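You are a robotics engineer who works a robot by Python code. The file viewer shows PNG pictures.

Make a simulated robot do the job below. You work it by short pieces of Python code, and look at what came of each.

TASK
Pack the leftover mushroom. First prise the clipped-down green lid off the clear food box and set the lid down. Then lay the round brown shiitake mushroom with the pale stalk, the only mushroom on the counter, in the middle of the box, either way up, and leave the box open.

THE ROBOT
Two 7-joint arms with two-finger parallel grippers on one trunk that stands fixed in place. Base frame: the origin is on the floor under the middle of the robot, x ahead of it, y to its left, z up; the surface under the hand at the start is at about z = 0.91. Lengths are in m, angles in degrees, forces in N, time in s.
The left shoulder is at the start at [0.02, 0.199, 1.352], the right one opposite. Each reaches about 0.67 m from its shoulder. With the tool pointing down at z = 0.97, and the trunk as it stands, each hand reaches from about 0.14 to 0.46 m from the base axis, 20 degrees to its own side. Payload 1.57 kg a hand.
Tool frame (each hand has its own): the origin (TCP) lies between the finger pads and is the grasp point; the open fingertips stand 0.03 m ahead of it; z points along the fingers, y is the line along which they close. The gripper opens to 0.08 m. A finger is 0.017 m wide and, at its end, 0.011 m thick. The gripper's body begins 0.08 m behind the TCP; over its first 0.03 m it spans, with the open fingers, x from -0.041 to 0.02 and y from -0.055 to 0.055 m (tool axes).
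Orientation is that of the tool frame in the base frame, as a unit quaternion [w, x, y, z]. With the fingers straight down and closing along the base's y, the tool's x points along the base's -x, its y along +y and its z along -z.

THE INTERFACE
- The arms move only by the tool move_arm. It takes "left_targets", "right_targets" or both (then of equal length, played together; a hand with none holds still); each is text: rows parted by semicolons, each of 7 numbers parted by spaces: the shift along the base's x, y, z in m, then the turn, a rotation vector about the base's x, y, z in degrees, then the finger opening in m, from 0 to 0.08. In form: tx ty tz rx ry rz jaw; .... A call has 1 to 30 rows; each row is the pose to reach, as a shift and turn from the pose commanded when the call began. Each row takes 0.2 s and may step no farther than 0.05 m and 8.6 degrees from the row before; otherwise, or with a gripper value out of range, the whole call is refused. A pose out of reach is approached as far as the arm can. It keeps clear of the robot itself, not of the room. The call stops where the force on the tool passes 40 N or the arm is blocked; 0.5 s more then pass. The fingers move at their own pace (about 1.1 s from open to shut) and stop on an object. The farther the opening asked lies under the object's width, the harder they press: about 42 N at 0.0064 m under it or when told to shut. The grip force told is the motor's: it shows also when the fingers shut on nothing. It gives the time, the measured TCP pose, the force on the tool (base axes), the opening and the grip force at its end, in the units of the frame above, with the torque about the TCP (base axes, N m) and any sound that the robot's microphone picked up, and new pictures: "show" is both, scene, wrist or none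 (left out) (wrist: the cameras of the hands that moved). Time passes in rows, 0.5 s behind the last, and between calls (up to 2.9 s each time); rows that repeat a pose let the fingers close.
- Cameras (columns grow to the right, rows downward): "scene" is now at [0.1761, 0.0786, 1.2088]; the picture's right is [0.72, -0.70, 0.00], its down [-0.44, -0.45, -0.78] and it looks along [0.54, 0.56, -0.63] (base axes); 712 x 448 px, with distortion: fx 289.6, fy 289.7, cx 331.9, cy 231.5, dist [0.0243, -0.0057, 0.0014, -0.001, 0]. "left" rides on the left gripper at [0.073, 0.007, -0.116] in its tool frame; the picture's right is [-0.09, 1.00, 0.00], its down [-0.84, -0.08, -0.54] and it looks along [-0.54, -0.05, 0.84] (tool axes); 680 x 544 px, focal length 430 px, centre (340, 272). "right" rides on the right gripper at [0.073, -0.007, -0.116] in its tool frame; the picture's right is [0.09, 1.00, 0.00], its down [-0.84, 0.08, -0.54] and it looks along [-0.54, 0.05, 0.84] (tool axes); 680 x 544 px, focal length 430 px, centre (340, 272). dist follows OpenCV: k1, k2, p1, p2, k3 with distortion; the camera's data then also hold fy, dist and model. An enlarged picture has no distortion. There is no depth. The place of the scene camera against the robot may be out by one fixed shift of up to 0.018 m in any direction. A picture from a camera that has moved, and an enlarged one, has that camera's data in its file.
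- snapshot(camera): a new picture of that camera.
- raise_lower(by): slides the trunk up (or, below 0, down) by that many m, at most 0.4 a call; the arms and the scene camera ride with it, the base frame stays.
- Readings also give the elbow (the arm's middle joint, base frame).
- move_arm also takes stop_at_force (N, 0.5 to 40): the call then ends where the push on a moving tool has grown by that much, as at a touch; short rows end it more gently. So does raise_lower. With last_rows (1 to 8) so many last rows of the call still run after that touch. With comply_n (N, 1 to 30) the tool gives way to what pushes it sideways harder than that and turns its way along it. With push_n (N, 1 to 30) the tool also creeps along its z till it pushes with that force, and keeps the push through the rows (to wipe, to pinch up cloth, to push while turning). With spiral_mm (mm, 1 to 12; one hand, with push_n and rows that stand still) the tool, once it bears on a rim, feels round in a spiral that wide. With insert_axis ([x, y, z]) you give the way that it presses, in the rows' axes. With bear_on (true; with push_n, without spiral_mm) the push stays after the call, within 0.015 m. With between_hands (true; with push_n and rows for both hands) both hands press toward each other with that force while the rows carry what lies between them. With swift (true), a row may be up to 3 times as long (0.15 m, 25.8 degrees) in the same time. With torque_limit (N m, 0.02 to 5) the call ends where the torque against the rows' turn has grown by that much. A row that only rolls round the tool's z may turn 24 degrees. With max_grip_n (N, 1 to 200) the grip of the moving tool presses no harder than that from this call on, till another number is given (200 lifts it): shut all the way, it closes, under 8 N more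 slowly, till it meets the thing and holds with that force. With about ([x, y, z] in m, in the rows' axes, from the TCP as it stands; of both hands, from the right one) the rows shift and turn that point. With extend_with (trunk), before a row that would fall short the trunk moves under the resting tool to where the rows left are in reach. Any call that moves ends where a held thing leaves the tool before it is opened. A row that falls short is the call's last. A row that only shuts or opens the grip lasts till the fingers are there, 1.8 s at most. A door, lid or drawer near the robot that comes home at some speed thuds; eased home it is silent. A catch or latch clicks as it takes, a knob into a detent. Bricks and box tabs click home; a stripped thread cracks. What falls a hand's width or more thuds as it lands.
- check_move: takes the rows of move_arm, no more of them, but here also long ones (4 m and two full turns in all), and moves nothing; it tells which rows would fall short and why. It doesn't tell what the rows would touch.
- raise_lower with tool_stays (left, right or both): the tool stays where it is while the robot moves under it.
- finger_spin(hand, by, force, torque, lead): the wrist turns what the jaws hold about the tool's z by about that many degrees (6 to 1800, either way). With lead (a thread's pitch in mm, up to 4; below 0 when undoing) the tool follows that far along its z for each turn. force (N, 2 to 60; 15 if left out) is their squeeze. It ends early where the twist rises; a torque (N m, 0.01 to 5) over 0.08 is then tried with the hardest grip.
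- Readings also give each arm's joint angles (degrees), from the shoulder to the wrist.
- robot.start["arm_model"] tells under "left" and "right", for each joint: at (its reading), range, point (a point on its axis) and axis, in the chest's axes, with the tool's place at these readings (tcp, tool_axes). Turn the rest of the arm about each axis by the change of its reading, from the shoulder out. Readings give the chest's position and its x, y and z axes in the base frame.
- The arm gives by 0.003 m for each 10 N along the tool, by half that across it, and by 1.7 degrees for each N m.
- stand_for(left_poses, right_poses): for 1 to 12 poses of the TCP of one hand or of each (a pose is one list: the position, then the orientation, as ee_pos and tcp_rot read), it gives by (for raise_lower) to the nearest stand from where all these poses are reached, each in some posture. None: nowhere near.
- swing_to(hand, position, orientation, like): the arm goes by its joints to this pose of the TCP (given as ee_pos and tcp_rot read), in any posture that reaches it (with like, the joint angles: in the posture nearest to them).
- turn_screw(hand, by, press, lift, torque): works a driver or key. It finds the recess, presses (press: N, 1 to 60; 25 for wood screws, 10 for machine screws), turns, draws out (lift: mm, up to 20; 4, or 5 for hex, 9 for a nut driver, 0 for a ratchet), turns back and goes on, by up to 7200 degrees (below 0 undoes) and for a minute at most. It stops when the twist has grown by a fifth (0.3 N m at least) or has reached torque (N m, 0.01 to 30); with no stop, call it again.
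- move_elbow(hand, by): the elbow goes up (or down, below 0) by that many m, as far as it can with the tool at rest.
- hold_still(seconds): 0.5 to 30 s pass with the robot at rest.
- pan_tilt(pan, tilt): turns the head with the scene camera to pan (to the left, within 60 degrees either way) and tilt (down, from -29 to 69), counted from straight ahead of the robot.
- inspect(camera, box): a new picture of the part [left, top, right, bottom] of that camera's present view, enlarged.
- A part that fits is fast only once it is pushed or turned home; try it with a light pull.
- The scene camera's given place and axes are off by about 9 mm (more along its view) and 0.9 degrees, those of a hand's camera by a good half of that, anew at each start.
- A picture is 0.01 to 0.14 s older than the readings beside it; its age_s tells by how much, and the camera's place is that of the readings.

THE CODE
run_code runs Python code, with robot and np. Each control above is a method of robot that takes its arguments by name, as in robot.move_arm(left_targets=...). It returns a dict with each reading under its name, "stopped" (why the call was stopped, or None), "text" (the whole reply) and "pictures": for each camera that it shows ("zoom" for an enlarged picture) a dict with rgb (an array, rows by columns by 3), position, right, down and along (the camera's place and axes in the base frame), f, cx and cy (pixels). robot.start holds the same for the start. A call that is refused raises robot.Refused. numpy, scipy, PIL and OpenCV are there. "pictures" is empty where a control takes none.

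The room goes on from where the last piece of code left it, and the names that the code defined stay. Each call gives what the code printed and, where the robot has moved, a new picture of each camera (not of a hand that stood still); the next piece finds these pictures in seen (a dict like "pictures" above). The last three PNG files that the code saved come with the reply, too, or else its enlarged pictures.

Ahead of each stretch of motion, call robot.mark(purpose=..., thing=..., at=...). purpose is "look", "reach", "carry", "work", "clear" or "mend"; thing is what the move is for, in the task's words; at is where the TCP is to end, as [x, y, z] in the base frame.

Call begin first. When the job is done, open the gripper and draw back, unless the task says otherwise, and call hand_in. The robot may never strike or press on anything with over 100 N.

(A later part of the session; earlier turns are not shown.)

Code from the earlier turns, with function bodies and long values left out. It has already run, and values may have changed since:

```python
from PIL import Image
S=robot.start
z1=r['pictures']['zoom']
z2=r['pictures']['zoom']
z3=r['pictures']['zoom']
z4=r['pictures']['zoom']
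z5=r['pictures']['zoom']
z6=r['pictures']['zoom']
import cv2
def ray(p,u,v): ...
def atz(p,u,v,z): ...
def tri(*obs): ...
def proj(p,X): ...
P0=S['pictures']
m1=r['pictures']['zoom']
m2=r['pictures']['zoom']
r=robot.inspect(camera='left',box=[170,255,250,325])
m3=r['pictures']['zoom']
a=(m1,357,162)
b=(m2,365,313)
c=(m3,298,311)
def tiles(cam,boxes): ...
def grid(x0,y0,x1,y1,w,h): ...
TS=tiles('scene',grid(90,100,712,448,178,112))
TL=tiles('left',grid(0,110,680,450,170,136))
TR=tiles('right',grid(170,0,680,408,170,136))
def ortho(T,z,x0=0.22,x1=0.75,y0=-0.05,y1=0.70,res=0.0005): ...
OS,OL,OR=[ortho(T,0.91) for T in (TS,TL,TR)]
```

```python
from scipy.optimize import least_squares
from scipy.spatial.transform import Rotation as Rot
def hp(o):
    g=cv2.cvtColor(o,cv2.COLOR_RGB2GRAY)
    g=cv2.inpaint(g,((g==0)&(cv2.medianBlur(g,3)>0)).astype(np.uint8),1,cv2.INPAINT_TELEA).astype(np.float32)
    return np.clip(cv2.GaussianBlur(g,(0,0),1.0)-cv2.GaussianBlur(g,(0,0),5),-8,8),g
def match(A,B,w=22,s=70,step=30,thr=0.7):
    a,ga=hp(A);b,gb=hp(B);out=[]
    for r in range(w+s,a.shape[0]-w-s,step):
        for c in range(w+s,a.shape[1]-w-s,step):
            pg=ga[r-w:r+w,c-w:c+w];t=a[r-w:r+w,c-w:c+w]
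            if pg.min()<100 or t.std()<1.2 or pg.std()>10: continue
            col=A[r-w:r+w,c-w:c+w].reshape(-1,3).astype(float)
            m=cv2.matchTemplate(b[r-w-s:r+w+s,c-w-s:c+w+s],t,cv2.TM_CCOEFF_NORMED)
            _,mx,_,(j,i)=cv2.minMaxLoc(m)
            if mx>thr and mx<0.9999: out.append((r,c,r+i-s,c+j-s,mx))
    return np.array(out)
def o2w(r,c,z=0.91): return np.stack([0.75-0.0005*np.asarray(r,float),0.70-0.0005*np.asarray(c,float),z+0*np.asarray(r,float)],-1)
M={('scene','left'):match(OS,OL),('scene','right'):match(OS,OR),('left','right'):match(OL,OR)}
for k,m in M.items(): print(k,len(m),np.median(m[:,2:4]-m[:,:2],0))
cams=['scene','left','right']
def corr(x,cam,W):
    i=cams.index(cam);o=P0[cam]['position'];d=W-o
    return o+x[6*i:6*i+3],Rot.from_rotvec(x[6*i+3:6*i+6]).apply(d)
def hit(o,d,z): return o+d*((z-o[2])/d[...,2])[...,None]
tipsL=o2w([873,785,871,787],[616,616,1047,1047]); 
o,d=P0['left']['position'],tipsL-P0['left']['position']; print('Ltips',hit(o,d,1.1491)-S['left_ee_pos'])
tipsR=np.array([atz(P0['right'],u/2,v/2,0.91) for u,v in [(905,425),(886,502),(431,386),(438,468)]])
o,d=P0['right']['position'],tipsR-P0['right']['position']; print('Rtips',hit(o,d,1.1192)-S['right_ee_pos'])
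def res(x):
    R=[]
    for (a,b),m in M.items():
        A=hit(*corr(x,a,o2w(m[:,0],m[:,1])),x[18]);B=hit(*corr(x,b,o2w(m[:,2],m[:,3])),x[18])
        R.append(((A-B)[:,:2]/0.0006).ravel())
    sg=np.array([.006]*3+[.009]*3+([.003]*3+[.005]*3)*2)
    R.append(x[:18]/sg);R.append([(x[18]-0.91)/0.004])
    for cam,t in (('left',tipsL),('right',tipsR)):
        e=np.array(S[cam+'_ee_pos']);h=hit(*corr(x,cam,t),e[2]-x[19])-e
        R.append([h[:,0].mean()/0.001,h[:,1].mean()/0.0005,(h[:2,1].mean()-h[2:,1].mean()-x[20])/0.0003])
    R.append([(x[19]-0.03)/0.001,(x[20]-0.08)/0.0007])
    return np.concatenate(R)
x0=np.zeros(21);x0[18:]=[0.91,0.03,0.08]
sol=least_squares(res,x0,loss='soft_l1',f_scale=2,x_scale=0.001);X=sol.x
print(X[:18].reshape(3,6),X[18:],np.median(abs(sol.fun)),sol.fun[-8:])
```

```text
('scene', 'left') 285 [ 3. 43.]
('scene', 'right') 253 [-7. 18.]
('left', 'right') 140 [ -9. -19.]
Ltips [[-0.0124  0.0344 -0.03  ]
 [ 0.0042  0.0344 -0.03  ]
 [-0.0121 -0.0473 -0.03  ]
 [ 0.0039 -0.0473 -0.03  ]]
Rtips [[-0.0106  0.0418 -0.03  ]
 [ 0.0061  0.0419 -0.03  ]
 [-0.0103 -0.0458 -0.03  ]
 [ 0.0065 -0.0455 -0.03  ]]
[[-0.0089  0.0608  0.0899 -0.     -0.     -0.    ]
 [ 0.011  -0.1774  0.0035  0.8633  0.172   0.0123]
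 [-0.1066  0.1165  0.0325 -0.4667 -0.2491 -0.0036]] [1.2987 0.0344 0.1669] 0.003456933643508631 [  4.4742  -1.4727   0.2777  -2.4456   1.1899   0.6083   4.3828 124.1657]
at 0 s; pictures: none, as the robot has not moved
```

```python
def res(x,W=None):
    R=[]
    for (a,b),m in M.items():
        oa,da=corr(x,a,o2w(m[:,0],m[:,1]));ob,db=corr(x,b,o2w(m[:,2],m[:,3]))
        A=hit(oa,da,x[18]);u=A-ob;u/=np.linalg.norm(u,axis=1)[:,None];v=db/np.linalg.norm(db,axis=1)[:,None]
        e=((u-v)/0.001).ravel();R.append(e/(1+(e/2)**2)**0.25)
    sg=np.array([.006]*3+[.009]*3+([.003]*3+[.005]*3)*2)
    R.append(x[:18]/sg);R.append([(x[18]-0.91)/0.004])
    for cam,t in (('left',tipsL),('right',tipsR)):
        e=np.array(S[cam+'_ee_pos']);h=hit(*corr(x,cam,t),e[2]-x[19])-e
        R.append([h[:,0].mean()/0.001,h[:,1].mean()/0.0005,(h[:2,1].mean()-h[2:,1].mean()-x[20])/0.0003])
    R.append([(x[19]-0.03)/0.001,(x[20]-0.08)/0.001])
    return np.concatenate(R)
sol=least_squares(res,x0,x_scale=0.001);X=sol.x
print(X[:18].reshape(3,6),X[18:],np.median(abs(sol.fun)),sol.fun[-8:])
def fix0(p,cam):
    i=cams.index(cam);q=dict(p);R=Rot.from_rotvec(X[6*i+3:6*i+6])
    q['position']=p['position']+X[6*i:6*i+3]
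    for k in ('right','down','along'): q[k]=R.apply(p[k])
    return q
Z1,Z4,Z5,M1=[fix0(p,'scene') for p in (z1,z4,z5,m1)];Z2,Z6,M2=[fix0(p,'right') for p in (z2,z6,m2)];Z3,M3=[fix0(p,'left') for p in (z3,m3)]
print('nb',tri((Z4,270,324),(Z6,587,73)))
print('nt',tri((Z4,267,232),(Z6,680,115),(Z3,46,249)))
print('fb',tri((Z4,463,198),(Z6,434,379)))
print('ft',tri((Z4,467,110),(Z6,516,440)))
print('stalk',tri((M1,357,162),(M2,365,313),(M3,298,311)))
print('smudge',tri((Z1,305,170),(Z3,362,262)))
```

```text
[[ 0.0122 -0.0049 -0.0129 -0.005  -0.0069 -0.003 ]
 [ 0.0034  0.0056  0.0018  0.0029  0.004   0.0035]
 [ 0.0063  0.0024 -0.0064 -0.0018  0.0057 -0.0004]] [0.9092 0.0291 0.0824] 0.19299774832907787 [-1.0104 -0.3138 -1.0469 -0.3968 -0.0651  1.7576 -0.9162  2.3692]
nb (array([0.3541, 0.2655, 0.951 ]), [0.0001, 0.0001])
nt (array([0.3538, 0.2654, 0.9719]), [0.0006, 0.0004, 0.0003])
fb (array([0.4036, 0.2659, 0.9505]), [0.0, 0.0])
ft (array([0.4038, 0.2662, 0.9714]), [0.0002, 0.0002])
stalk (array([0.406 , 0.1613, 0.9347]), [0.0002, 0.0002, 0.0001])
smudge (array([0.3653, 0.3514, 0.9724]), [0.0001, 0.0001])
at 0 s; pictures: none, as the robot has not moved
```

```python
from PIL import ImageDraw
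TSf=[fix0(p,'scene') for p in TS];TLf=[fix0(p,'left') for p in TL];TRf=[fix0(p,'right') for p in TR]
def orthog(T,z,x0,x1,y0,y1,res,name,g=0.01):
    o=ortho(T,z,x0,x1,y0,y1,res);o=(255*(o/255.)**0.7).astype(np.uint8);im=Image.fromarray(o);d=ImageDraw.Draw(im,'RGBA')
    for x in np.arange(np.ceil(x0/g)*g,x1,g):
        r=(x1-x)/res;d.line([(0,r),(im.width,r)],fill=(255,0,0,70));d.text((2,r),f'{x:.2f}',fill=(0,0,255))
    for y in np.arange(np.ceil(y0/g)*g,y1,g):
        c=(y1-y)/res;d.line([(c,0),(c,im.height)],fill=(255,0,0,70));d.text((c,2),f'{y:.2f}',fill=(0,0,255))
    im.save(name)
orthog(TSf+[Z1],0.971,0.30,0.46,0.23,0.47,0.0002,'a.png')
orthog(TSf+[Z1,Z4],0.912,0.30,0.46,0.23,0.47,0.0002,'b.png')
orthog(TLf+[Z3],0.971,0.30,0.46,0.23,0.47,0.0002,'c.png')
```

```text
at 0 s; pictures: a.png, b.png, c.png
```

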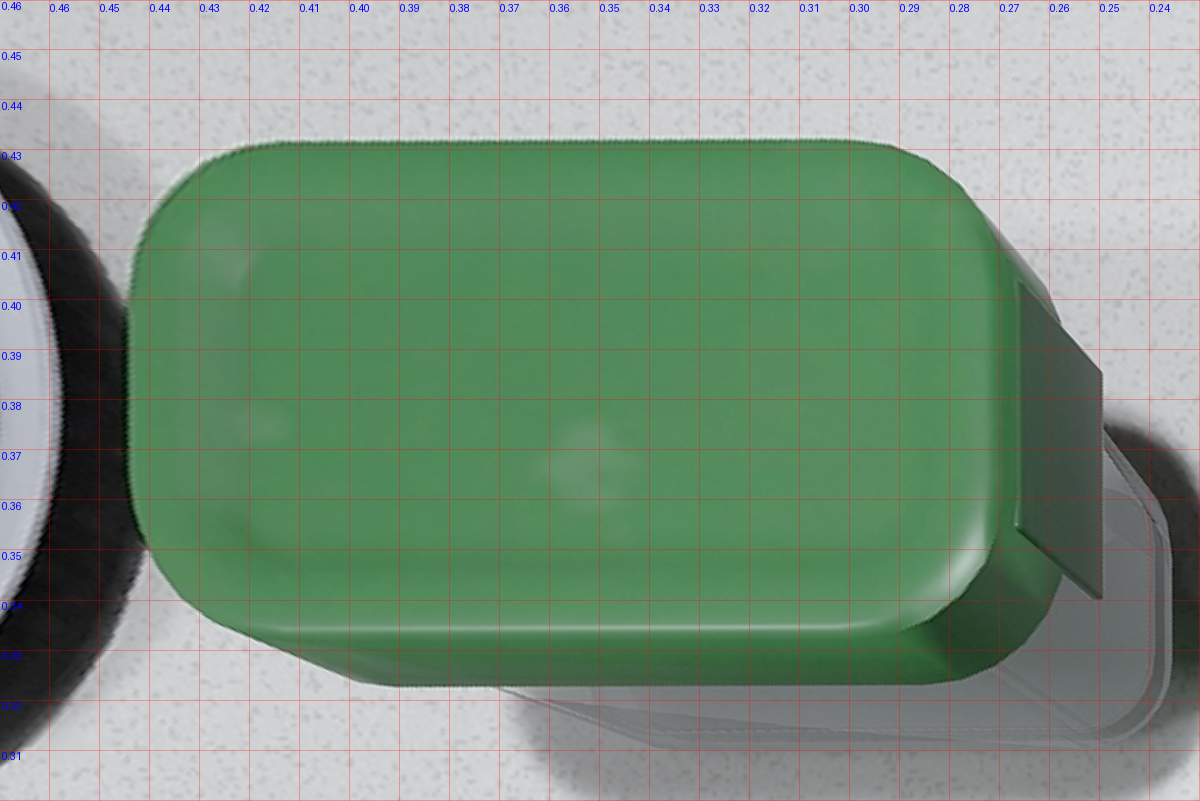

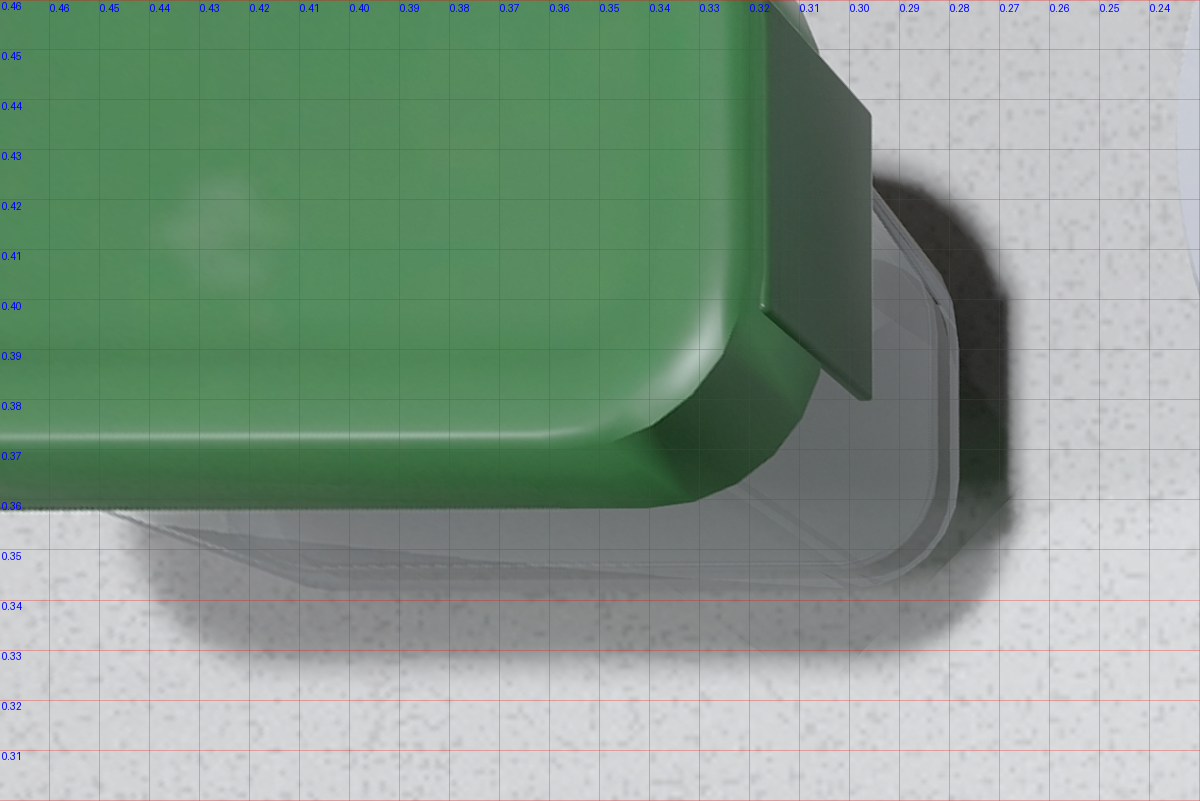

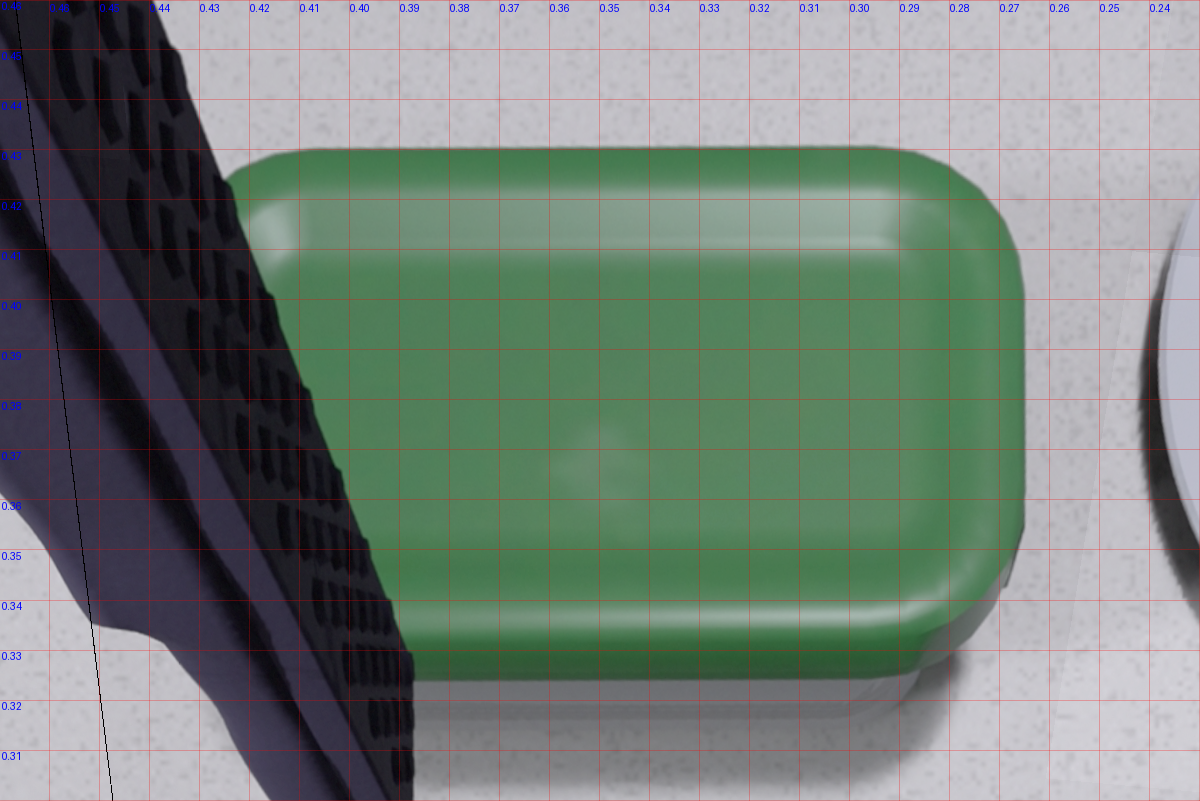

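```python
def zoom(cam,box,name,g=0.55,sc=1.5):
    p=robot.inspect(camera=cam,box=[int(round(b)) for b in box])['pictures']['zoom']
    im=Image.fromarray((255*(p['rgb']/255.)**g).astype(np.uint8))
    if sc!=1: im=im.resize((int(im.width*sc),int(im.height*sc)),Image.LANCZOS)
    im.save(name);return p
za=zoom('scene',[300,236,340,274],'a.png')
zb=zoom('left',[288,228,328,275],'b.png')
zc=zoom('right',[612,125,680,235],'c.png')
```

```text
at 0 s; pictures: a.png, b.png, c.png
```

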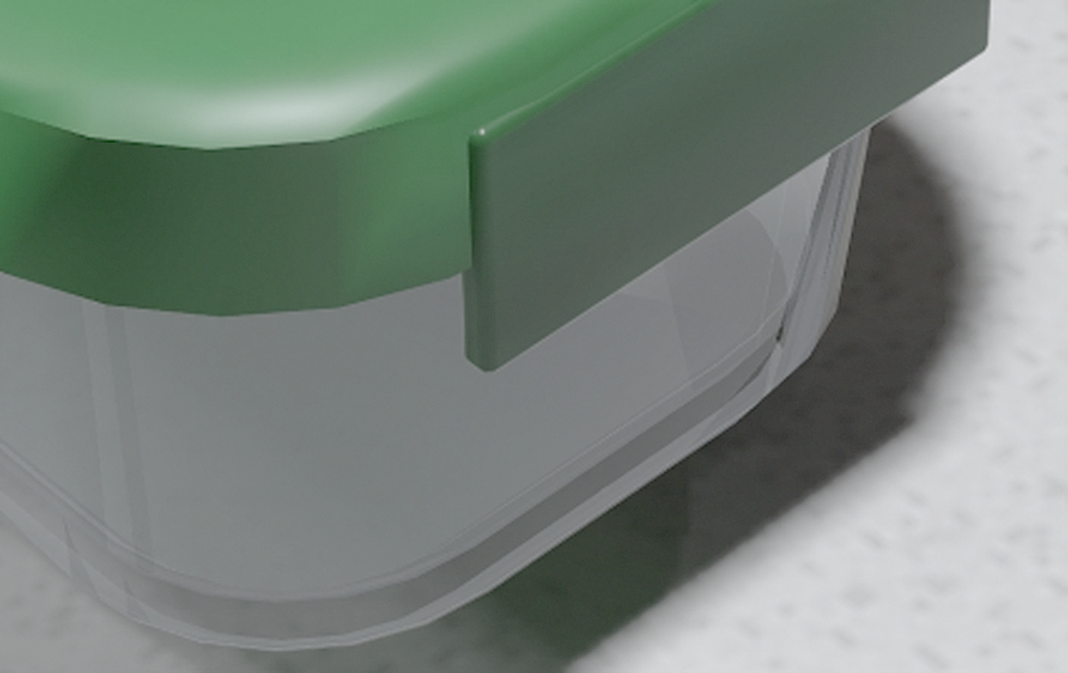

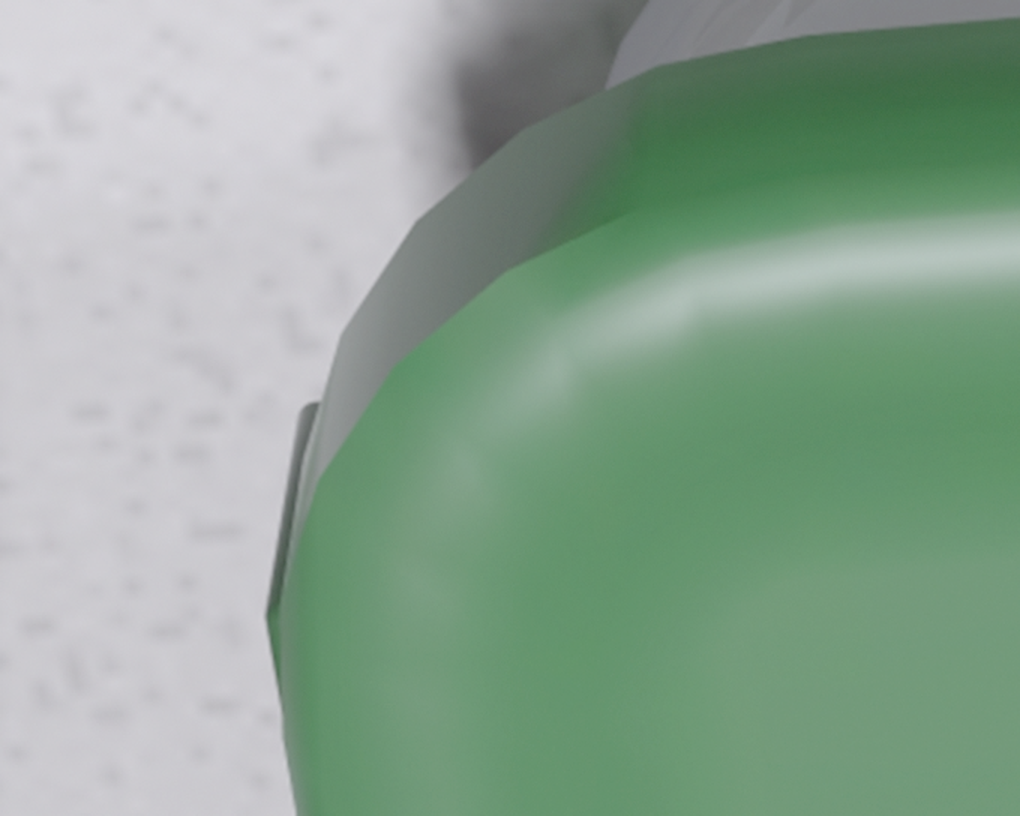

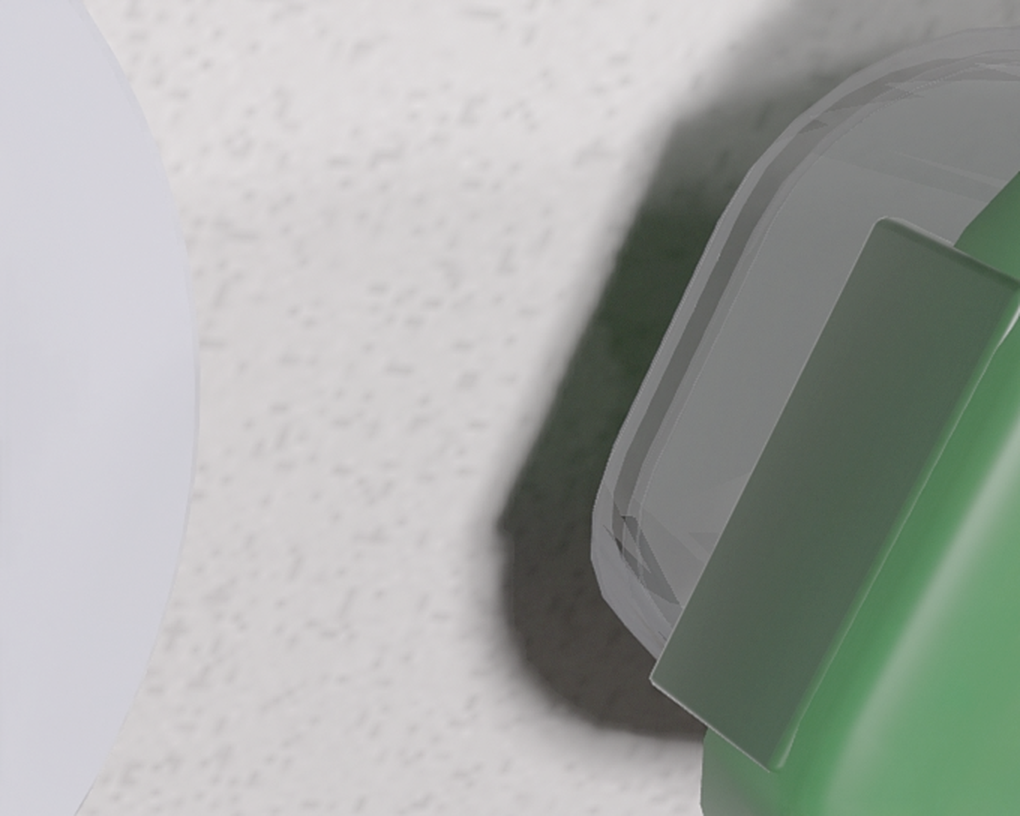

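```python
ZA,ZB,ZC=fix0(za,'scene'),fix0(zb,'left'),fix0(zc,'right')
print('bottom S');[print(atz(ZA,u/1.5,v/1.5,0.9092)) for u,v in [(810,357),(740,420),(430,610),(360,637),(280,649),(195,641),(125,617)]]
print('bottom R');[print(atz(ZC,u/1.5,v/1.5,0.9092)) for u,v in [(591,558),(596,505),(612,452),(718,222),(750,172),(800,122),(865,77),(930,45),(1000,30)]]
for z in (0.913,0.915,0.917): print('chamfer',z,atz(ZA,836/1.5,312/1.5,z),atz(ZC,602/1.5,595/1.5,z))
for z in (0.93,0.935,0.94,0.945): print('wall',z,atz(ZA,872/1.5,127/1.5,z),atz(ZC,660/1.5,660/1.5,z),atz(ZA,108/1.5,310/1.5,z),atz(Z1,183,198,z))
print(atz(Z1,203,250,0.915),atz(Z1,213,262,0.9092),atz(ZA,135/1.5,590/1.5,0.915))
for z in (0.956,0.958,0.96):
  print('skirt bottom',z);print(np.array([atz(ZA,u/1.5,v/1.5,z) for u,v in [(465,271),(342,305),(222,316),(105,303),(0,272)]]));print(np.array([atz(ZB,u/1.5,v/1.5,z) for u,v in [(341,336),(417,221),(526,128),(660,66),(806,35)]]))
print('skirt top');print(np.array([atz(ZA,u/1.5,v/1.5,0.972) for u,v in [(333,140),(208,149),(88,137)]]));print(np.array([atz(ZB,u/1.5,v/1.5,0.972) for u,v in [(318,480),(396,364),(508,272),(640,210)]]))
```

```text
bottom S
[0.4019 0.2815 0.9092]
[0.3928 0.2803 0.9092]
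[0.3616 0.2819 0.9092]
[0.3559 0.2835 0.9092]
[0.3508 0.2868 0.9092]
[0.3467 0.2918 0.9092]
[0.3444 0.2974 0.9092]
bottom R
[0.4056 0.2839 0.9092]
[0.3992 0.2815 0.9092]
[0.3928 0.2805 0.9092]
[0.3659 0.2802 0.9092]
[0.3602 0.2812 0.9092]
[0.3545 0.284  0.9092]
[0.3492 0.2887 0.9092]
[0.3453 0.294  0.9092]
[0.3431 0.3007 0.9092]
chamfer 0.913 [0.4042 0.281  0.913 ] [0.4086 0.2844 0.913 ]
chamfer 0.915 [0.4027 0.2795 0.915 ] [0.4079 0.2829 0.915 ]
chamfer 0.917 [0.4012 0.2781 0.917 ] [0.4072 0.2814 0.917 ]
wall 0.93 [0.4082 0.2814 0.93  ] [0.4094 0.2817 0.93  ] [0.352  0.3065 0.93  ] [0.3466 0.4239 0.93  ]
wall 0.935 [0.404  0.2775 0.935 ] [0.4074 0.2778 0.935 ] [0.3489 0.3021 0.935 ] [0.3436 0.4173 0.935 ]
wall 0.94 [0.3999 0.2736 0.94  ] [0.4054 0.2739 0.94  ] [0.3458 0.2978 0.94  ] [0.3406 0.4107 0.94  ]
wall 0.945 [0.3958 0.2697 0.945 ] [0.4035 0.27   0.945 ] [0.3427 0.2934 0.945 ] [0.3376 0.4041 0.945 ]
[0.3413 0.4036 0.915 ] [0.343  0.4001 0.9092] [0.3435 0.2945 0.915 ]
skirt bottom 0.956
[[0.356  0.2699 0.956 ]
 [0.3477 0.2732 0.956 ]
 [0.3411 0.278  0.956 ]
 [0.3362 0.2844 0.956 ]
 [0.333  0.2918 0.956 ]]
[[0.347  0.2689 0.956 ]
 [0.3406 0.2737 0.956 ]
 [0.3357 0.28   0.956 ]
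 [0.3328 0.2873 0.956 ]
 [0.3317 0.2949 0.956 ]]
skirt bottom 0.958
[[0.3546 0.2683 0.958 ]
 [0.3464 0.2715 0.958 ]
 [0.3399 0.2763 0.958 ]
 [0.335  0.2827 0.958 ]
 [0.3318 0.29   0.958 ]]
[[0.3459 0.2692 0.958 ]
 [0.3395 0.274  0.958 ]
 [0.3347 0.2803 0.958 ]
 [0.3318 0.2875 0.958 ]
 [0.3307 0.2951 0.958 ]]
skirt bottom 0.96
[[0.3532 0.2666 0.96  ]
 [0.345  0.2698 0.96  ]
 [0.3386 0.2746 0.96  ]
 [0.3338 0.2809 0.96  ]
 [0.3306 0.2882 0.96  ]]
[[0.3448 0.2695 0.96  ]
 [0.3385 0.2743 0.96  ]
 [0.3337 0.2805 0.96  ]
 [0.3308 0.2877 0.96  ]
 [0.3297 0.2953 0.96  ]]
skirt top
[[0.3469 0.2722 0.972 ]
 [0.3405 0.2772 0.972 ]
 [0.3355 0.2836 0.972 ]]
[[0.3463 0.2691 0.972 ]
 [0.34   0.2739 0.972 ]
 [0.3353 0.2801 0.972 ]
 [0.3325 0.2871 0.972 ]]
at 0 s; pictures: none, as the robot has not moved
```

```python
def Rq(q): return Rot.from_quat([q[1],q[2],q[3],q[0]])
def qR(R): q=R.as_quat(); return [float(q[3]),float(q[0]),float(q[1]),float(q[2])]
def ori(az,tilt,roll=0):
    # fingers point to azimuth az (from +x toward +y), tilt below level; roll 0: camera up
    a,t=np.radians([az,tilt]);z=np.array([np.cos(a)*np.cos(t),np.sin(a)*np.cos(t),-np.sin(t)])
    x=np.array([np.cos(a)*np.sin(t),np.sin(a)*np.sin(t),np.cos(t)]);y=np.cross(z,x)
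    return Rot.from_matrix(np.stack([x,y,z],1))*Rot.from_euler('z',roll,degrees=True)
def tcp(tip,R): return np.array(tip)-0.03*R.apply([0,0,1])
def pose(p,R): return [float(v) for v in p]+qR(R)
for t in (25,30,35):
  for az in (90,86,82,78):
    R=ori(az,t);r=robot.stand_for(right_poses=[pose(tcp([0.379,0.308,0.92],R),R)])
    print(t,az,r['text'][:200])
for t in (0,10,20):
  for roll in (90,-90):
    R=ori(0,t,roll);r=robot.stand_for(left_poses=[pose(tcp([0.336,0.315,0.966],R),R)])
    print('L',t,roll,R.apply([1,0,0]),r['text'][:200])
orthog(TSf,0.922,0.25,0.75,-0.05,0.75,0.0006,'a.png',g=0.05)
```

```text
25 90 by: None
25 86 by: None
25 82 by: None
25 78 by: -0.3
30 90 by: None
30 86 by: None
30 82 by: None
30 78 by: -0.3
35 90 by: None
35 86 by: None
35 82 by: None
35 78 by: None
L 0 90 [ 0. -1.  0.] by: -0.1
L 0 -90 [0. 1. 0.] by: -0.1
L 10 90 [-0. -1.  0.] by: 0.0
L 10 -90 [-0.  1.  0.] by: 0.0
L 20 90 [ 0. -1.  0.] by: 0.0
L 20 -90 [0. 1. 0.] by: 0.0
at 0 s; pictures: scene, a.png
```

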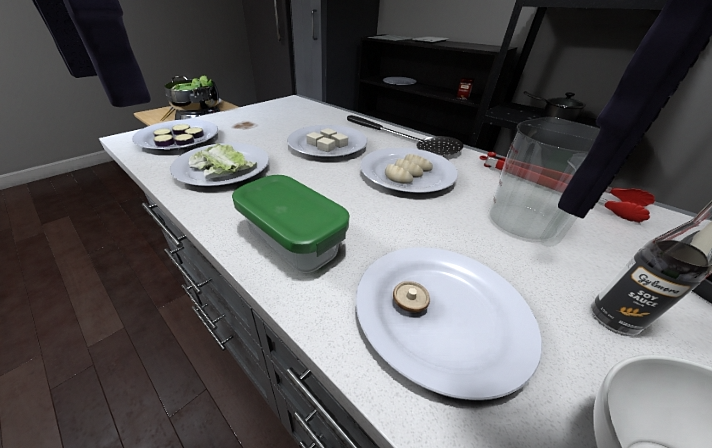

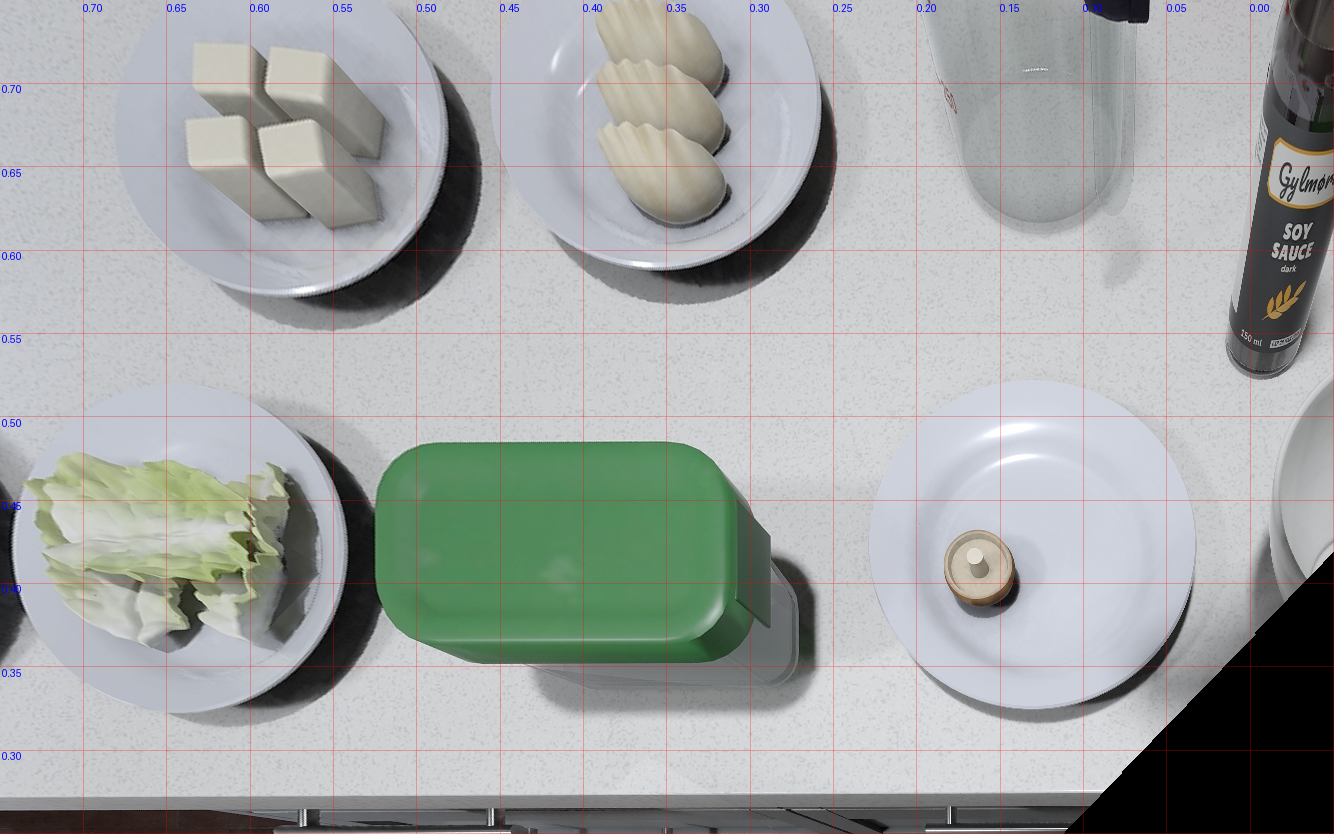

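```python
from scipy.spatial.transform import Slerp
CMD={h:[np.array(S[h+'_ee_pos']),Rq(S[h+'_tcp_rot']),0.08] for h in ('left','right')}
def seg(a,b,n,ease=True):
    out=[];sl=Slerp([0,1],Rot.concatenate([a[1],b[1]]))
    for i in range(1,n+1):
        s=i/n
        if ease: s=0.5*s+0.5*(3*s*s-2*s**3)
        out.append([a[0]+(b[0]-a[0])*s,sl(s),a[2]+(b[2]-a[2])*s])
    return out
def rows(h,path,base=None):
    p0,R0,_=base or CMD[h]
    return '; '.join(' '.join(f'{v:.5f}' for v in list(p-p0)+list((R*R0.inv()).as_rotvec(degrees=True))+[min(max(j,0),0.08)]) for p,R,j in path)
def W(tip,R,j): return [tcp(tip,R),R,j]
def up(w,dz): return [w[0]+[0,0,dz],w[1],w[2]]
Lpre=W([0.295,0.312,0.9675],ori(0,3,-90),0.04)
Lg=W([0.337,0.312,0.9675],ori(0,3,-90),0.04)
Ld=W([0.308,0.322,0.9675],ori(-15,3,-90),0.04)
Lu=W([0.33,0.35,1.04],ori(-15,10,-90),0.04)
Ls=W([0.45,0.445,0.928],ori(-28,32,-90),0.04)
Lu2=W([0.40,0.4,1.04],ori(-28,50,-90),0.04)
Lm0=W([0.406,0.161,1.02],ori(0,90,-180),0.06)
Lm=W([0.406,0.161,0.916],ori(0,90,-180),0.06)
Rpre=W([0.325,0.225,0.955],ori(75,28),0.08)
Rg=W([0.348,0.31,0.92],ori(75,28),0.08)
for dz in (0.15,0.2,0.25):
    print('dz',dz)
    print(robot.check_move(left_targets=rows('left',[up(w,dz) for w in (Lpre,Lg,Ld,Lu,Ls,Lu2,Lm0,Lm)]))['text'])
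    print(robot.check_move(right_targets=rows('right',[up(w,dz) for w in (Rpre,Rg)]))['text'])
```

```text
dz 0.15
left hand would fall short: row 1, 2, 3, 4, 5, 7, 8 (row 1: joint 4 at its end (1 is at the shoulder); short by 0.059 m and 100.0 degrees; another posture of the arm reaches the last pose; with extend_with the robot looks for a place from which the rows are in reach)
every row is in reach
dz 0.2
left hand would fall short: row 1, 2, 3, 4, 5, 7, 8 (row 1: joint 4 at its end (1 is at the shoulder); short by 0.031 m and 100.0 degrees; another posture of the arm reaches the last pose; with extend_with the robot looks for a place from which the rows are in reach)
every row is in reach
dz 0.25
left hand would fall short: row 1, 2, 3, 4, 5, 6, 7, 8 (row 1: the arm would meet the robot's body; short by 0.054 m and 117.0 degrees; another posture of the arm reaches the last pose; with extend_with the robot looks for a place from which the rows are in reach)
every row is in reach
at 0 s; pictures: scene
```

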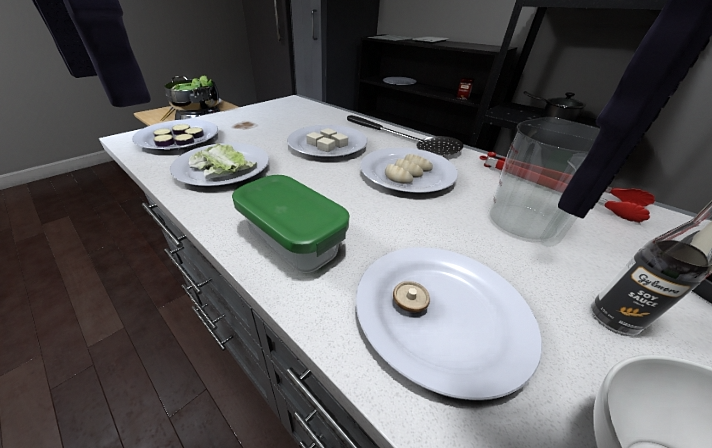

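```python
AM=S['arm_model']
def fk(h,q,chest=np.array([0,0,1.3523])):
    m=AM[h];R=np.eye(3);t=np.zeros(3);pts=[]
    for i in range(7):
        p=np.array(m['point'][i]);a=np.array(m['axis'][i]);a=a/np.linalg.norm(a)
        pts.append(R@p+t+chest)
        Ri=Rot.from_rotvec(a*np.radians(q[i]-m['at'][i])).as_matrix()
        t=t+R@(p-Ri@p);R=R@Ri
    return R@np.array(m['tcp'])+t+chest,Rot.from_matrix(R@np.array(m['tool_axes']).T),np.array(pts)
def ik(h,p,R,q0,chest=np.array([0,0,1.3523]),w=1e-5):
    lo,hi=np.array(AM[h]['range']).T
    def f(q):
        a,b,_=fk(h,q,chest);return np.concatenate([a-p,0.2*(b*R.inv()).as_rotvec(),w*(q-q0)])
    s=least_squares(f,np.clip(q0,lo+.1,hi-.1),bounds=(lo,hi),max_nfev=60)
    return s.x,np.linalg.norm(s.fun[:6])
def margin(h,q):
    lo,hi=np.array(AM[h]['range']).T;return np.minimum(q-lo,hi-q).min()
rng=np.random.default_rng(0)
def sols(h,w,dz,n=14):
    lo,hi=np.array(AM[h]['range']).T;ch=np.array([0,0,1.3523-dz]);out=[]
    for i in range(n):
        q,e=ik(h,w[0],w[1],rng.uniform(lo,hi),ch,1e-6)
        if e<0.002: out.append(q)
    out.sort(key=lambda q:q[1])
    for q in out: print('  ',q.round(0),round(margin(h,q)),fk(h,q,ch)[2][3].round(2))
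    return out
for nm,w in (('Lpre',Lpre),('Ld',Ld),('Ls',Ls),('Lm',Lm)):
    print(nm);sols('left',w,0.16)
print('Rg');sols('right',Rg,0.16)
```

```text
Lpre
   [-26. -23.  54. 130. -90.  57.  10.] 0 [-0.07  0.13  0.98]
   [ -28.  -22.   52.  130.   91.  -55. -170.] 1 [-0.07  0.13  0.98]
   [-36. -14.  44. 130. -83.  43.   9.] 9 [-0.1   0.16  0.99]
   [-38. -13.  42. 130. -82.  41.   9.] 10 [-0.11  0.16  0.99]
   [ -60.   27.   18.  130. -131.  -15.   72.] 6 [-0.15  0.32  1.07]
   [  24.   89. -105.  130.  -82.  -81.   48.] 14 [0.03 0.44 1.16]
Ld
   [ -2. -13.  74. 116. -95.  91.  14.] 10 [0.02 0.17 0.95]
   [ -11.  -10.   66.  116.   91.  -81. -166.] 6 [-0.02  0.18  0.95]
   [ -15.   -8.   62.  116.   94.  -76. -166.] 6 [-0.03  0.19  0.96]
   [-46.  20.  35. 116. -48.  34.  -7.] 20 [-0.12  0.3   1.03]
   [-56.  35.  28. 116. -10.  25. -39.] 10 [-0.12  0.35  1.07]
   [132.  80. 146. 116. -93. -78.  71.] 1 [0.06 0.44 1.2 ]
   [ 133.   80.  145.  116.   87.   78. -109.] 2 [0.05 0.44 1.19]
   [ 135.   81.  143.  116.   87.   77. -109.] 4 [0.05 0.44 1.19]
   [ 170.   84.  113.  116.   83.   71. -108.] 0 [0.03 0.44 1.19]
   [  60.   97. -131.  116. -102.  -63.   73.] 16 [0.   0.44 1.18]
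   [  79.  101. -147.  116.   75.   58. -106.] 0 [-0.01  0.44  1.18]
Ls
   [ 74.  31. 113.  45. -37. -93. 154.] 18 [0.2  0.34 1.13]
   [ 86.  38. 138.  45. -67. -82. 146.] 9 [0.2  0.36 1.16]
   [ 88.  39. 140.  45. 110.  81. -34.] 7 [0.19 0.36 1.16]
   [ 89.  41. 145.  45. 104.  78. -35.] 2 [0.19 0.37 1.17]
   [ 30.  64. -24.  45. -54.  58.   8.] 43 [0.1  0.41 1.1 ]
   [  82.   69. -128.   45. -163.  -51.  162.] 1 [0.12 0.42 1.16]
   [  71.   71. -107.   45.    2.   50.  -12.] 40 [0.11 0.42 1.15]
   [ 61.  72. -89.  45.  -8.  51.  -8.] 43 [0.11 0.42 1.14]
Lm
   [  56.   19.  -38.   78.   46. -115.   34.] 0 [0.22 0.26 1.08]
   [  61.   24.  -49.   78.   57. -109.   39.] 6 [0.23 0.28 1.1 ]
   [ 104.   27. -124.   78.  109.  -67.   44.] 23 [0.24 0.29 1.23]
   [ 104.   27. -122.   78.  108.  -68.   44.] 25 [0.24 0.29 1.23]
   [  99.   29. -115.   78.  103.  -72.   46.] 32 [0.24 0.29 1.22]
   [  91.   31. -101.   79.  -87.   80. -133.] 35 [0.24 0.3  1.19]
Rg
   [ 46. -23. -65.  50.  54. -31. 155.] 0 [ 0.18 -0.08  1.05]
   [ 47. -22. -68.  50.  56. -29. 158.] 1 [ 0.18 -0.09  1.06]
   [  66.  -20. -101.   50. -106.   12.    1.] 3 [ 0.21 -0.09  1.1 ]
   [  63.  -20.  -96.   50. -109.   15.   -4.] 3 [ 0.21 -0.09  1.09]
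   [  58.  -20.  -86.   50. -114.   20.  -10.] 3 [ 0.2  -0.09  1.08]
   [  58.  -20.  -88.   50. -113.   19.   -9.] 3 [ 0.2  -0.09  1.08]
   [  59.  -20.  -89.   50. -112.   19.   -8.] 3 [ 0.21 -0.09  1.08]
   [ 60. -20. -90.  50.  68. -18. 172.] 0 [ 0.21 -0.09  1.08]
at 0 s; pictures: none, as the robot has not moved
```

```python
DZ=0.16
q0=np.array(S['left_joint angles'])
for like in ([24,89,-105,130,98,81,-132],[50,98,-125,130,90,78,-110]):
  qB,e=ik('left',*up(Lpre,DZ)[:2],np.array(like,float));print(qB,e)
  path=[]
  for s in np.linspace(0,1,11)[1:]:
    p,R,pts=fk('left',q0+(qB-q0)*s);path.append([p,R,0.08-0.04*s]);print(p,R.apply([0,0,1]).round(2),R.apply([1,0,0]).round(2),pts[5].round(2))
  Lm0=W([0.406,0.161,1.02],ori(0,90,0),0.06);Lm=W([0.406,0.161,0.916],ori(0,90,0),0.06)
  print(robot.check_move(left_targets=rows('left',path+[up(w,DZ) for w in (Lpre,Lg,Ld,Lu,Ls,Lu2,Lm0,Lm)]))['text'])
```

```text
[  24.1164   88.6716 -104.8277  129.8569   98.41     80.992  -131.7739] 2.3262026889741002e-08
[0.249  0.2634 1.1516] [ 0.07 -0.21 -0.98] [-0.95  0.28 -0.13] [0.23 0.31 1.36]
[0.264  0.2206 1.1328] [ 0.14 -0.4  -0.91] [-0.82  0.47 -0.33] [0.23 0.3  1.32]
[0.2769 0.1862 1.1222] [ 0.23 -0.56 -0.8 ] [-0.63  0.54 -0.56] [0.23 0.3  1.29]
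[0.289  0.1639 1.1177] [ 0.35 -0.66 -0.67] [-0.41  0.53 -0.74] [0.22 0.3  1.26]
[0.3002 0.1559 1.1169] [ 0.48 -0.7  -0.53] [-0.17  0.52 -0.84] [0.2  0.3  1.23]
[0.3091 0.1631 1.1175] [ 0.63 -0.67 -0.4 ] [ 0.05  0.54 -0.84] [0.18 0.3  1.2 ]
[0.3128 0.185  1.1182] [ 0.77 -0.57 -0.29] [ 0.2   0.64 -0.74] [0.15 0.31 1.18]
[0.3083 0.2196 1.1192] [ 0.89 -0.42 -0.2 ] [ 0.25  0.79 -0.56] [0.12 0.31 1.16]
[0.2929 0.2635 1.122 ] [ 0.97 -0.22 -0.12] [ 0.17  0.94 -0.31] [0.09 0.31 1.15]
[0.265  0.312  1.1291] [ 1.   -0.   -0.05] [0. 1. 0.] [0.06 0.31 1.14]
left hand would fall short: row 17 (row 17: the arm would meet the robot's body; short by 0.191 m and 226.0 degrees; another posture of the arm reaches the last pose; with extend_with the robot looks for a place from which the rows are in reach)
[  46.7686   88.3827 -127.8323  129.8595   98.6589   81.6735 -131.6701] 1.7241995237072312e-06
[0.2493 0.2624 1.1516] [ 0.07 -0.21 -0.98] [-0.95  0.29 -0.13] [0.24 0.31 1.36]
[0.2642 0.2188 1.1328] [ 0.14 -0.4  -0.91] [-0.82  0.47 -0.34] [0.23 0.3  1.32]
[0.2768 0.1838 1.1222] [ 0.23 -0.56 -0.8 ] [-0.63  0.54 -0.56] [0.23 0.3  1.29]
[0.2887 0.1611 1.1178] [ 0.34 -0.66 -0.67] [-0.4   0.54 -0.74] [0.22 0.3  1.26]
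[0.2999 0.1529 1.1169] [ 0.47 -0.7  -0.53] [-0.17  0.52 -0.84] [0.2  0.3  1.23]
[0.3088 0.1603 1.1174] [ 0.62 -0.67 -0.4 ] [ 0.05  0.54 -0.84] [0.18 0.3  1.2 ]
[0.3127 0.1827 1.1181] [ 0.76 -0.58 -0.29] [ 0.2   0.64 -0.74] [0.15 0.3  1.18]
[0.3085 0.218  1.1191] [ 0.88 -0.42 -0.2 ] [ 0.25  0.79 -0.56] [0.12 0.31 1.16]
[0.2931 0.2627 1.1219] [ 0.97 -0.22 -0.12] [ 0.18  0.93 -0.31] [0.09 0.31 1.15]
[0.265  0.312  1.1291] [ 1.   -0.   -0.05] [ 0.  1. -0.] [0.06 0.31 1.14]
left hand would fall short: row 17 (row 17: the arm would meet the robot's body; short by 0.191 m and 226.0 degrees; another posture of the arm reaches the last pose; with extend_with the robot looks for a place from which the rows are in reach)
at 0 s; pictures: scene
```

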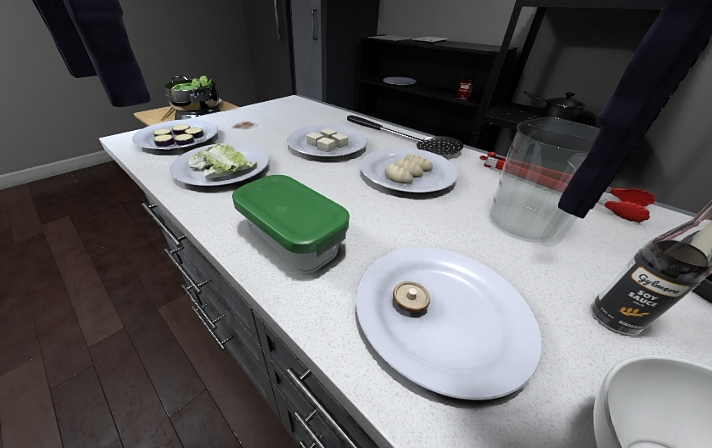

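```python
qB,e=ik('left',*up(Lpre,DZ)[:2],np.array([24,89,-105,130,98,81,-132.]))
N=24
Rpre=W([0.322,0.225,0.96],ori(73,28),0.08)
PR=seg(CMD['right'],up(Rpre,DZ),N)
def lpath(k):
    st=seg(CMD['left'],up(Lpre,DZ),N);out=[]
    for i,w in enumerate(st):
        s=(i+1)/N;s=0.5*s+0.5*(3*s*s-2*s**3)
        p,R,_=fk('left',q0+(qB-q0)*s);out.append([w[0]+k*(p-w[0]),R,w[2]])
    return out
for k in (0,0.3,0.6,1):
    PL=lpath(k)
    print(k,max(np.degrees((a[1]*b[1].inv()).magnitude()) for a,b in zip(PL[1:],PL)))
    print(robot.check_move(left_targets=rows('left',PL+[up(w,DZ) for w in (Lg,Ld,Lu,Ls)]),right_targets=rows('right',PR+[PR[-1]]*4))['text'])
Ld=W([0.306,0.325,0.9675],ori(-17,3,-90),0.015)
Rg=W([0.346,0.312,0.92],ori(73,28),0.08)
PL=lpath(0.6)
print(robot.check_move(left_targets=rows('left',PL+[up(w,DZ) for w in (Lg,Ld,Ld)]),right_targets=rows('right',PR+[PR[-1]]*2+[up(Rg,DZ)]))['text'])
```

```text
0 8.417829866278394
left hand would fall short: row 20, 21, 22, 23, 24, 25, 26, 27, 28 (row 20: joint 2, 3, 7 at its end (1 is at the shoulder); short by 0.002 m and 5.0 degrees; another posture of the arm reaches the last pose; with extend_with the robot looks for a place from which the rows are in reach)
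0.3 8.417829866278394
left hand would fall short: row 19, 20, 21, 22, 23, 24, 25, 26, 27, 28 (row 19: joint 2, 3 at its end (1 is at the shoulder); short by 0.004 m and 6.0 degrees; another posture of the arm reaches the last pose; with extend_with the robot looks for a place from which the rows are in reach)
0.6 8.417829866278394
left hand would fall short: row 16, 17, 18, 19, 20, 21, 22, 23, 24, 25, 26, 27, 28 (row 16: joint 3, 5 at its end (1 is at the shoulder); short by 0.007 m and 9.0 degrees; another posture of the arm reaches the last pose; with extend_with the robot looks for a place from which the rows are in reach)
1 8.417829866278394
every row is in reach
left hand would fall short: row 16, 17, 18, 19, 20, 21, 22, 23, 24, 25, 26, 27 (row 16: joint 3, 5 at its end (1 is at the shoulder); short by 0.007 m and 9.0 degrees; another posture of the arm reaches the last pose; with extend_with the robot looks for a place from which the rows are in reach)
at 0 s; pictures: scene
```

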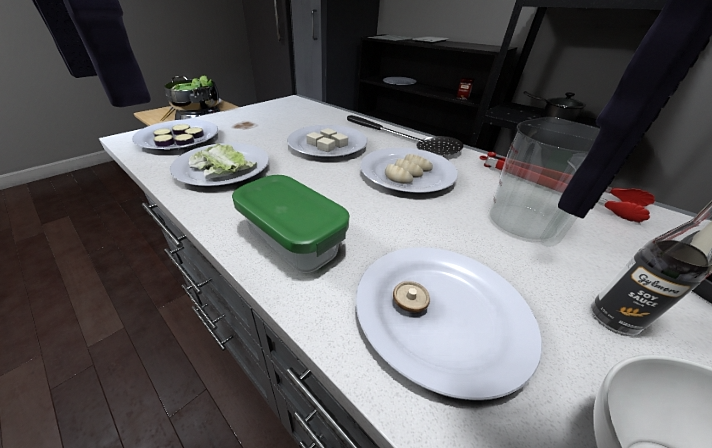

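```python
def brief(r,hs=('left','right')):
    print('t',r['time'],'stopped',r['stopped'])
    for h in hs:
        R=Rq(r[h+'_tcp_rot']);z=R.apply([0,0,1]);p=np.array(r[h+'_ee_pos'])
        print(h,'tip',p+0.03*z,'az %.1f tilt %.1f'%(np.degrees(np.arctan2(z[1],z[0])),-np.degrees(np.arcsin(z[2]))),'F',r[h+'_ft_force'],'T',r[h+'_torque'],'w',r[h+'_grip_width'],'g',r[h+'_finger_force'],'q',r[h+'_joint angles'])
    for l in r['text'].split('\n'):
        if not l.startswith(('left_','right_','time','chest axes','head pan','trunk travel')): print('  |',l)
def go(left=None,right=None,**kw):
    global last
    a={}
    if left: a['left_targets']=rows('left',left)
    if right: a['right_targets']=rows('right',right)
    r=robot.move_arm(**a,**kw);last=r
    for h,p in (('left',left),('right',right)):
        if p:
            CMD[h]=list(p[-1])
            if r['stopped'] or np.linalg.norm(p[-1][0]-r[h+'_ee_pos'])>0.008: CMD[h]=[np.array(r[h+'_ee_pos']),Rq(r[h+'_tcp_rot']),p[-1][2]];print('resync',h)
    brief(r);return r
robot.mark(purpose='reach',thing='green lid',at=[float(v) for v in Lg[0]])
w=up(Lpre,DZ)
r=robot.swing_to(hand='left',position=[float(v) for v in w[0]],orientation=qR(w[1]),like=[float(v) for v in qB]);brief(r)
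CMD['left']=[w[0],w[1],0.08]
if not r['stopped'] and np.linalg.norm(w[0]-r['left_ee_pos'])<0.005:
    robot.mark(purpose='reach',thing='clear food box',at=[float(v) for v in Rpre[0]])
    PR=seg(CMD['right'],up(Rpre,DZ),19);PL=seg(CMD['left'],w,19)
    c=robot.check_move(left_targets=rows('left',PL),right_targets=rows('right',PR))['text'];print(c)
    if c.startswith('every'):
        r=go(PL,PR)
```

```text
t 4.3 stopped None
left tip [0.2941 0.3128 1.1277] az -0.1 tilt 3.0 F [0.2, 0.1, -0.2] T [0.02, -0.03, -0.01] w 0.08 g 0.1 q [-8.1, 88.8, -72.3, 130.0, 98.1, 80.3, -131.8]
right tip [0.3486 0.0292 1.1192] az -90.0 tilt 89.9 F [1.2, -0.1, -0.3] T [0.02, 0.0, -0.01] w 0.0801 g 0.0 q [84.0, -0.4, -79.4, 73.6, -98.9, 98.4, -107.2]
  | chest position: [0.0, -0.0003, 1.3523]
every row is in reach
t 8.6 stopped None
left tip [0.2944 0.3127 1.1276] az 0.0 tilt 3.0 F [-0.2, -0.4, -0.7] T [-0.01, -0.01, 0.0] w 0.0399 g 0.0 q [-8.1, 88.8, -72.3, 130.0, 98.2, 80.3, -131.9]
right tip [0.3214 0.2246 1.1207] az 73.0 tilt 27.9 F [0.5, -0.6, -0.1] T [-0.01, -0.02, -0.04] w 0.0801 g 0.0 q [40.1, 0.7, -64.8, 96.3, -142.5, 48.3, 1.1]
  | left joints allow a turn about the tool's z of: [40.0, -300.0]
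  | right joints allow a turn about the tool's z of: [70.0, -240.0]
  | chest position: [0.0, -0.0003, 1.3523]
at 9 s; pictures: scene, right, left
```

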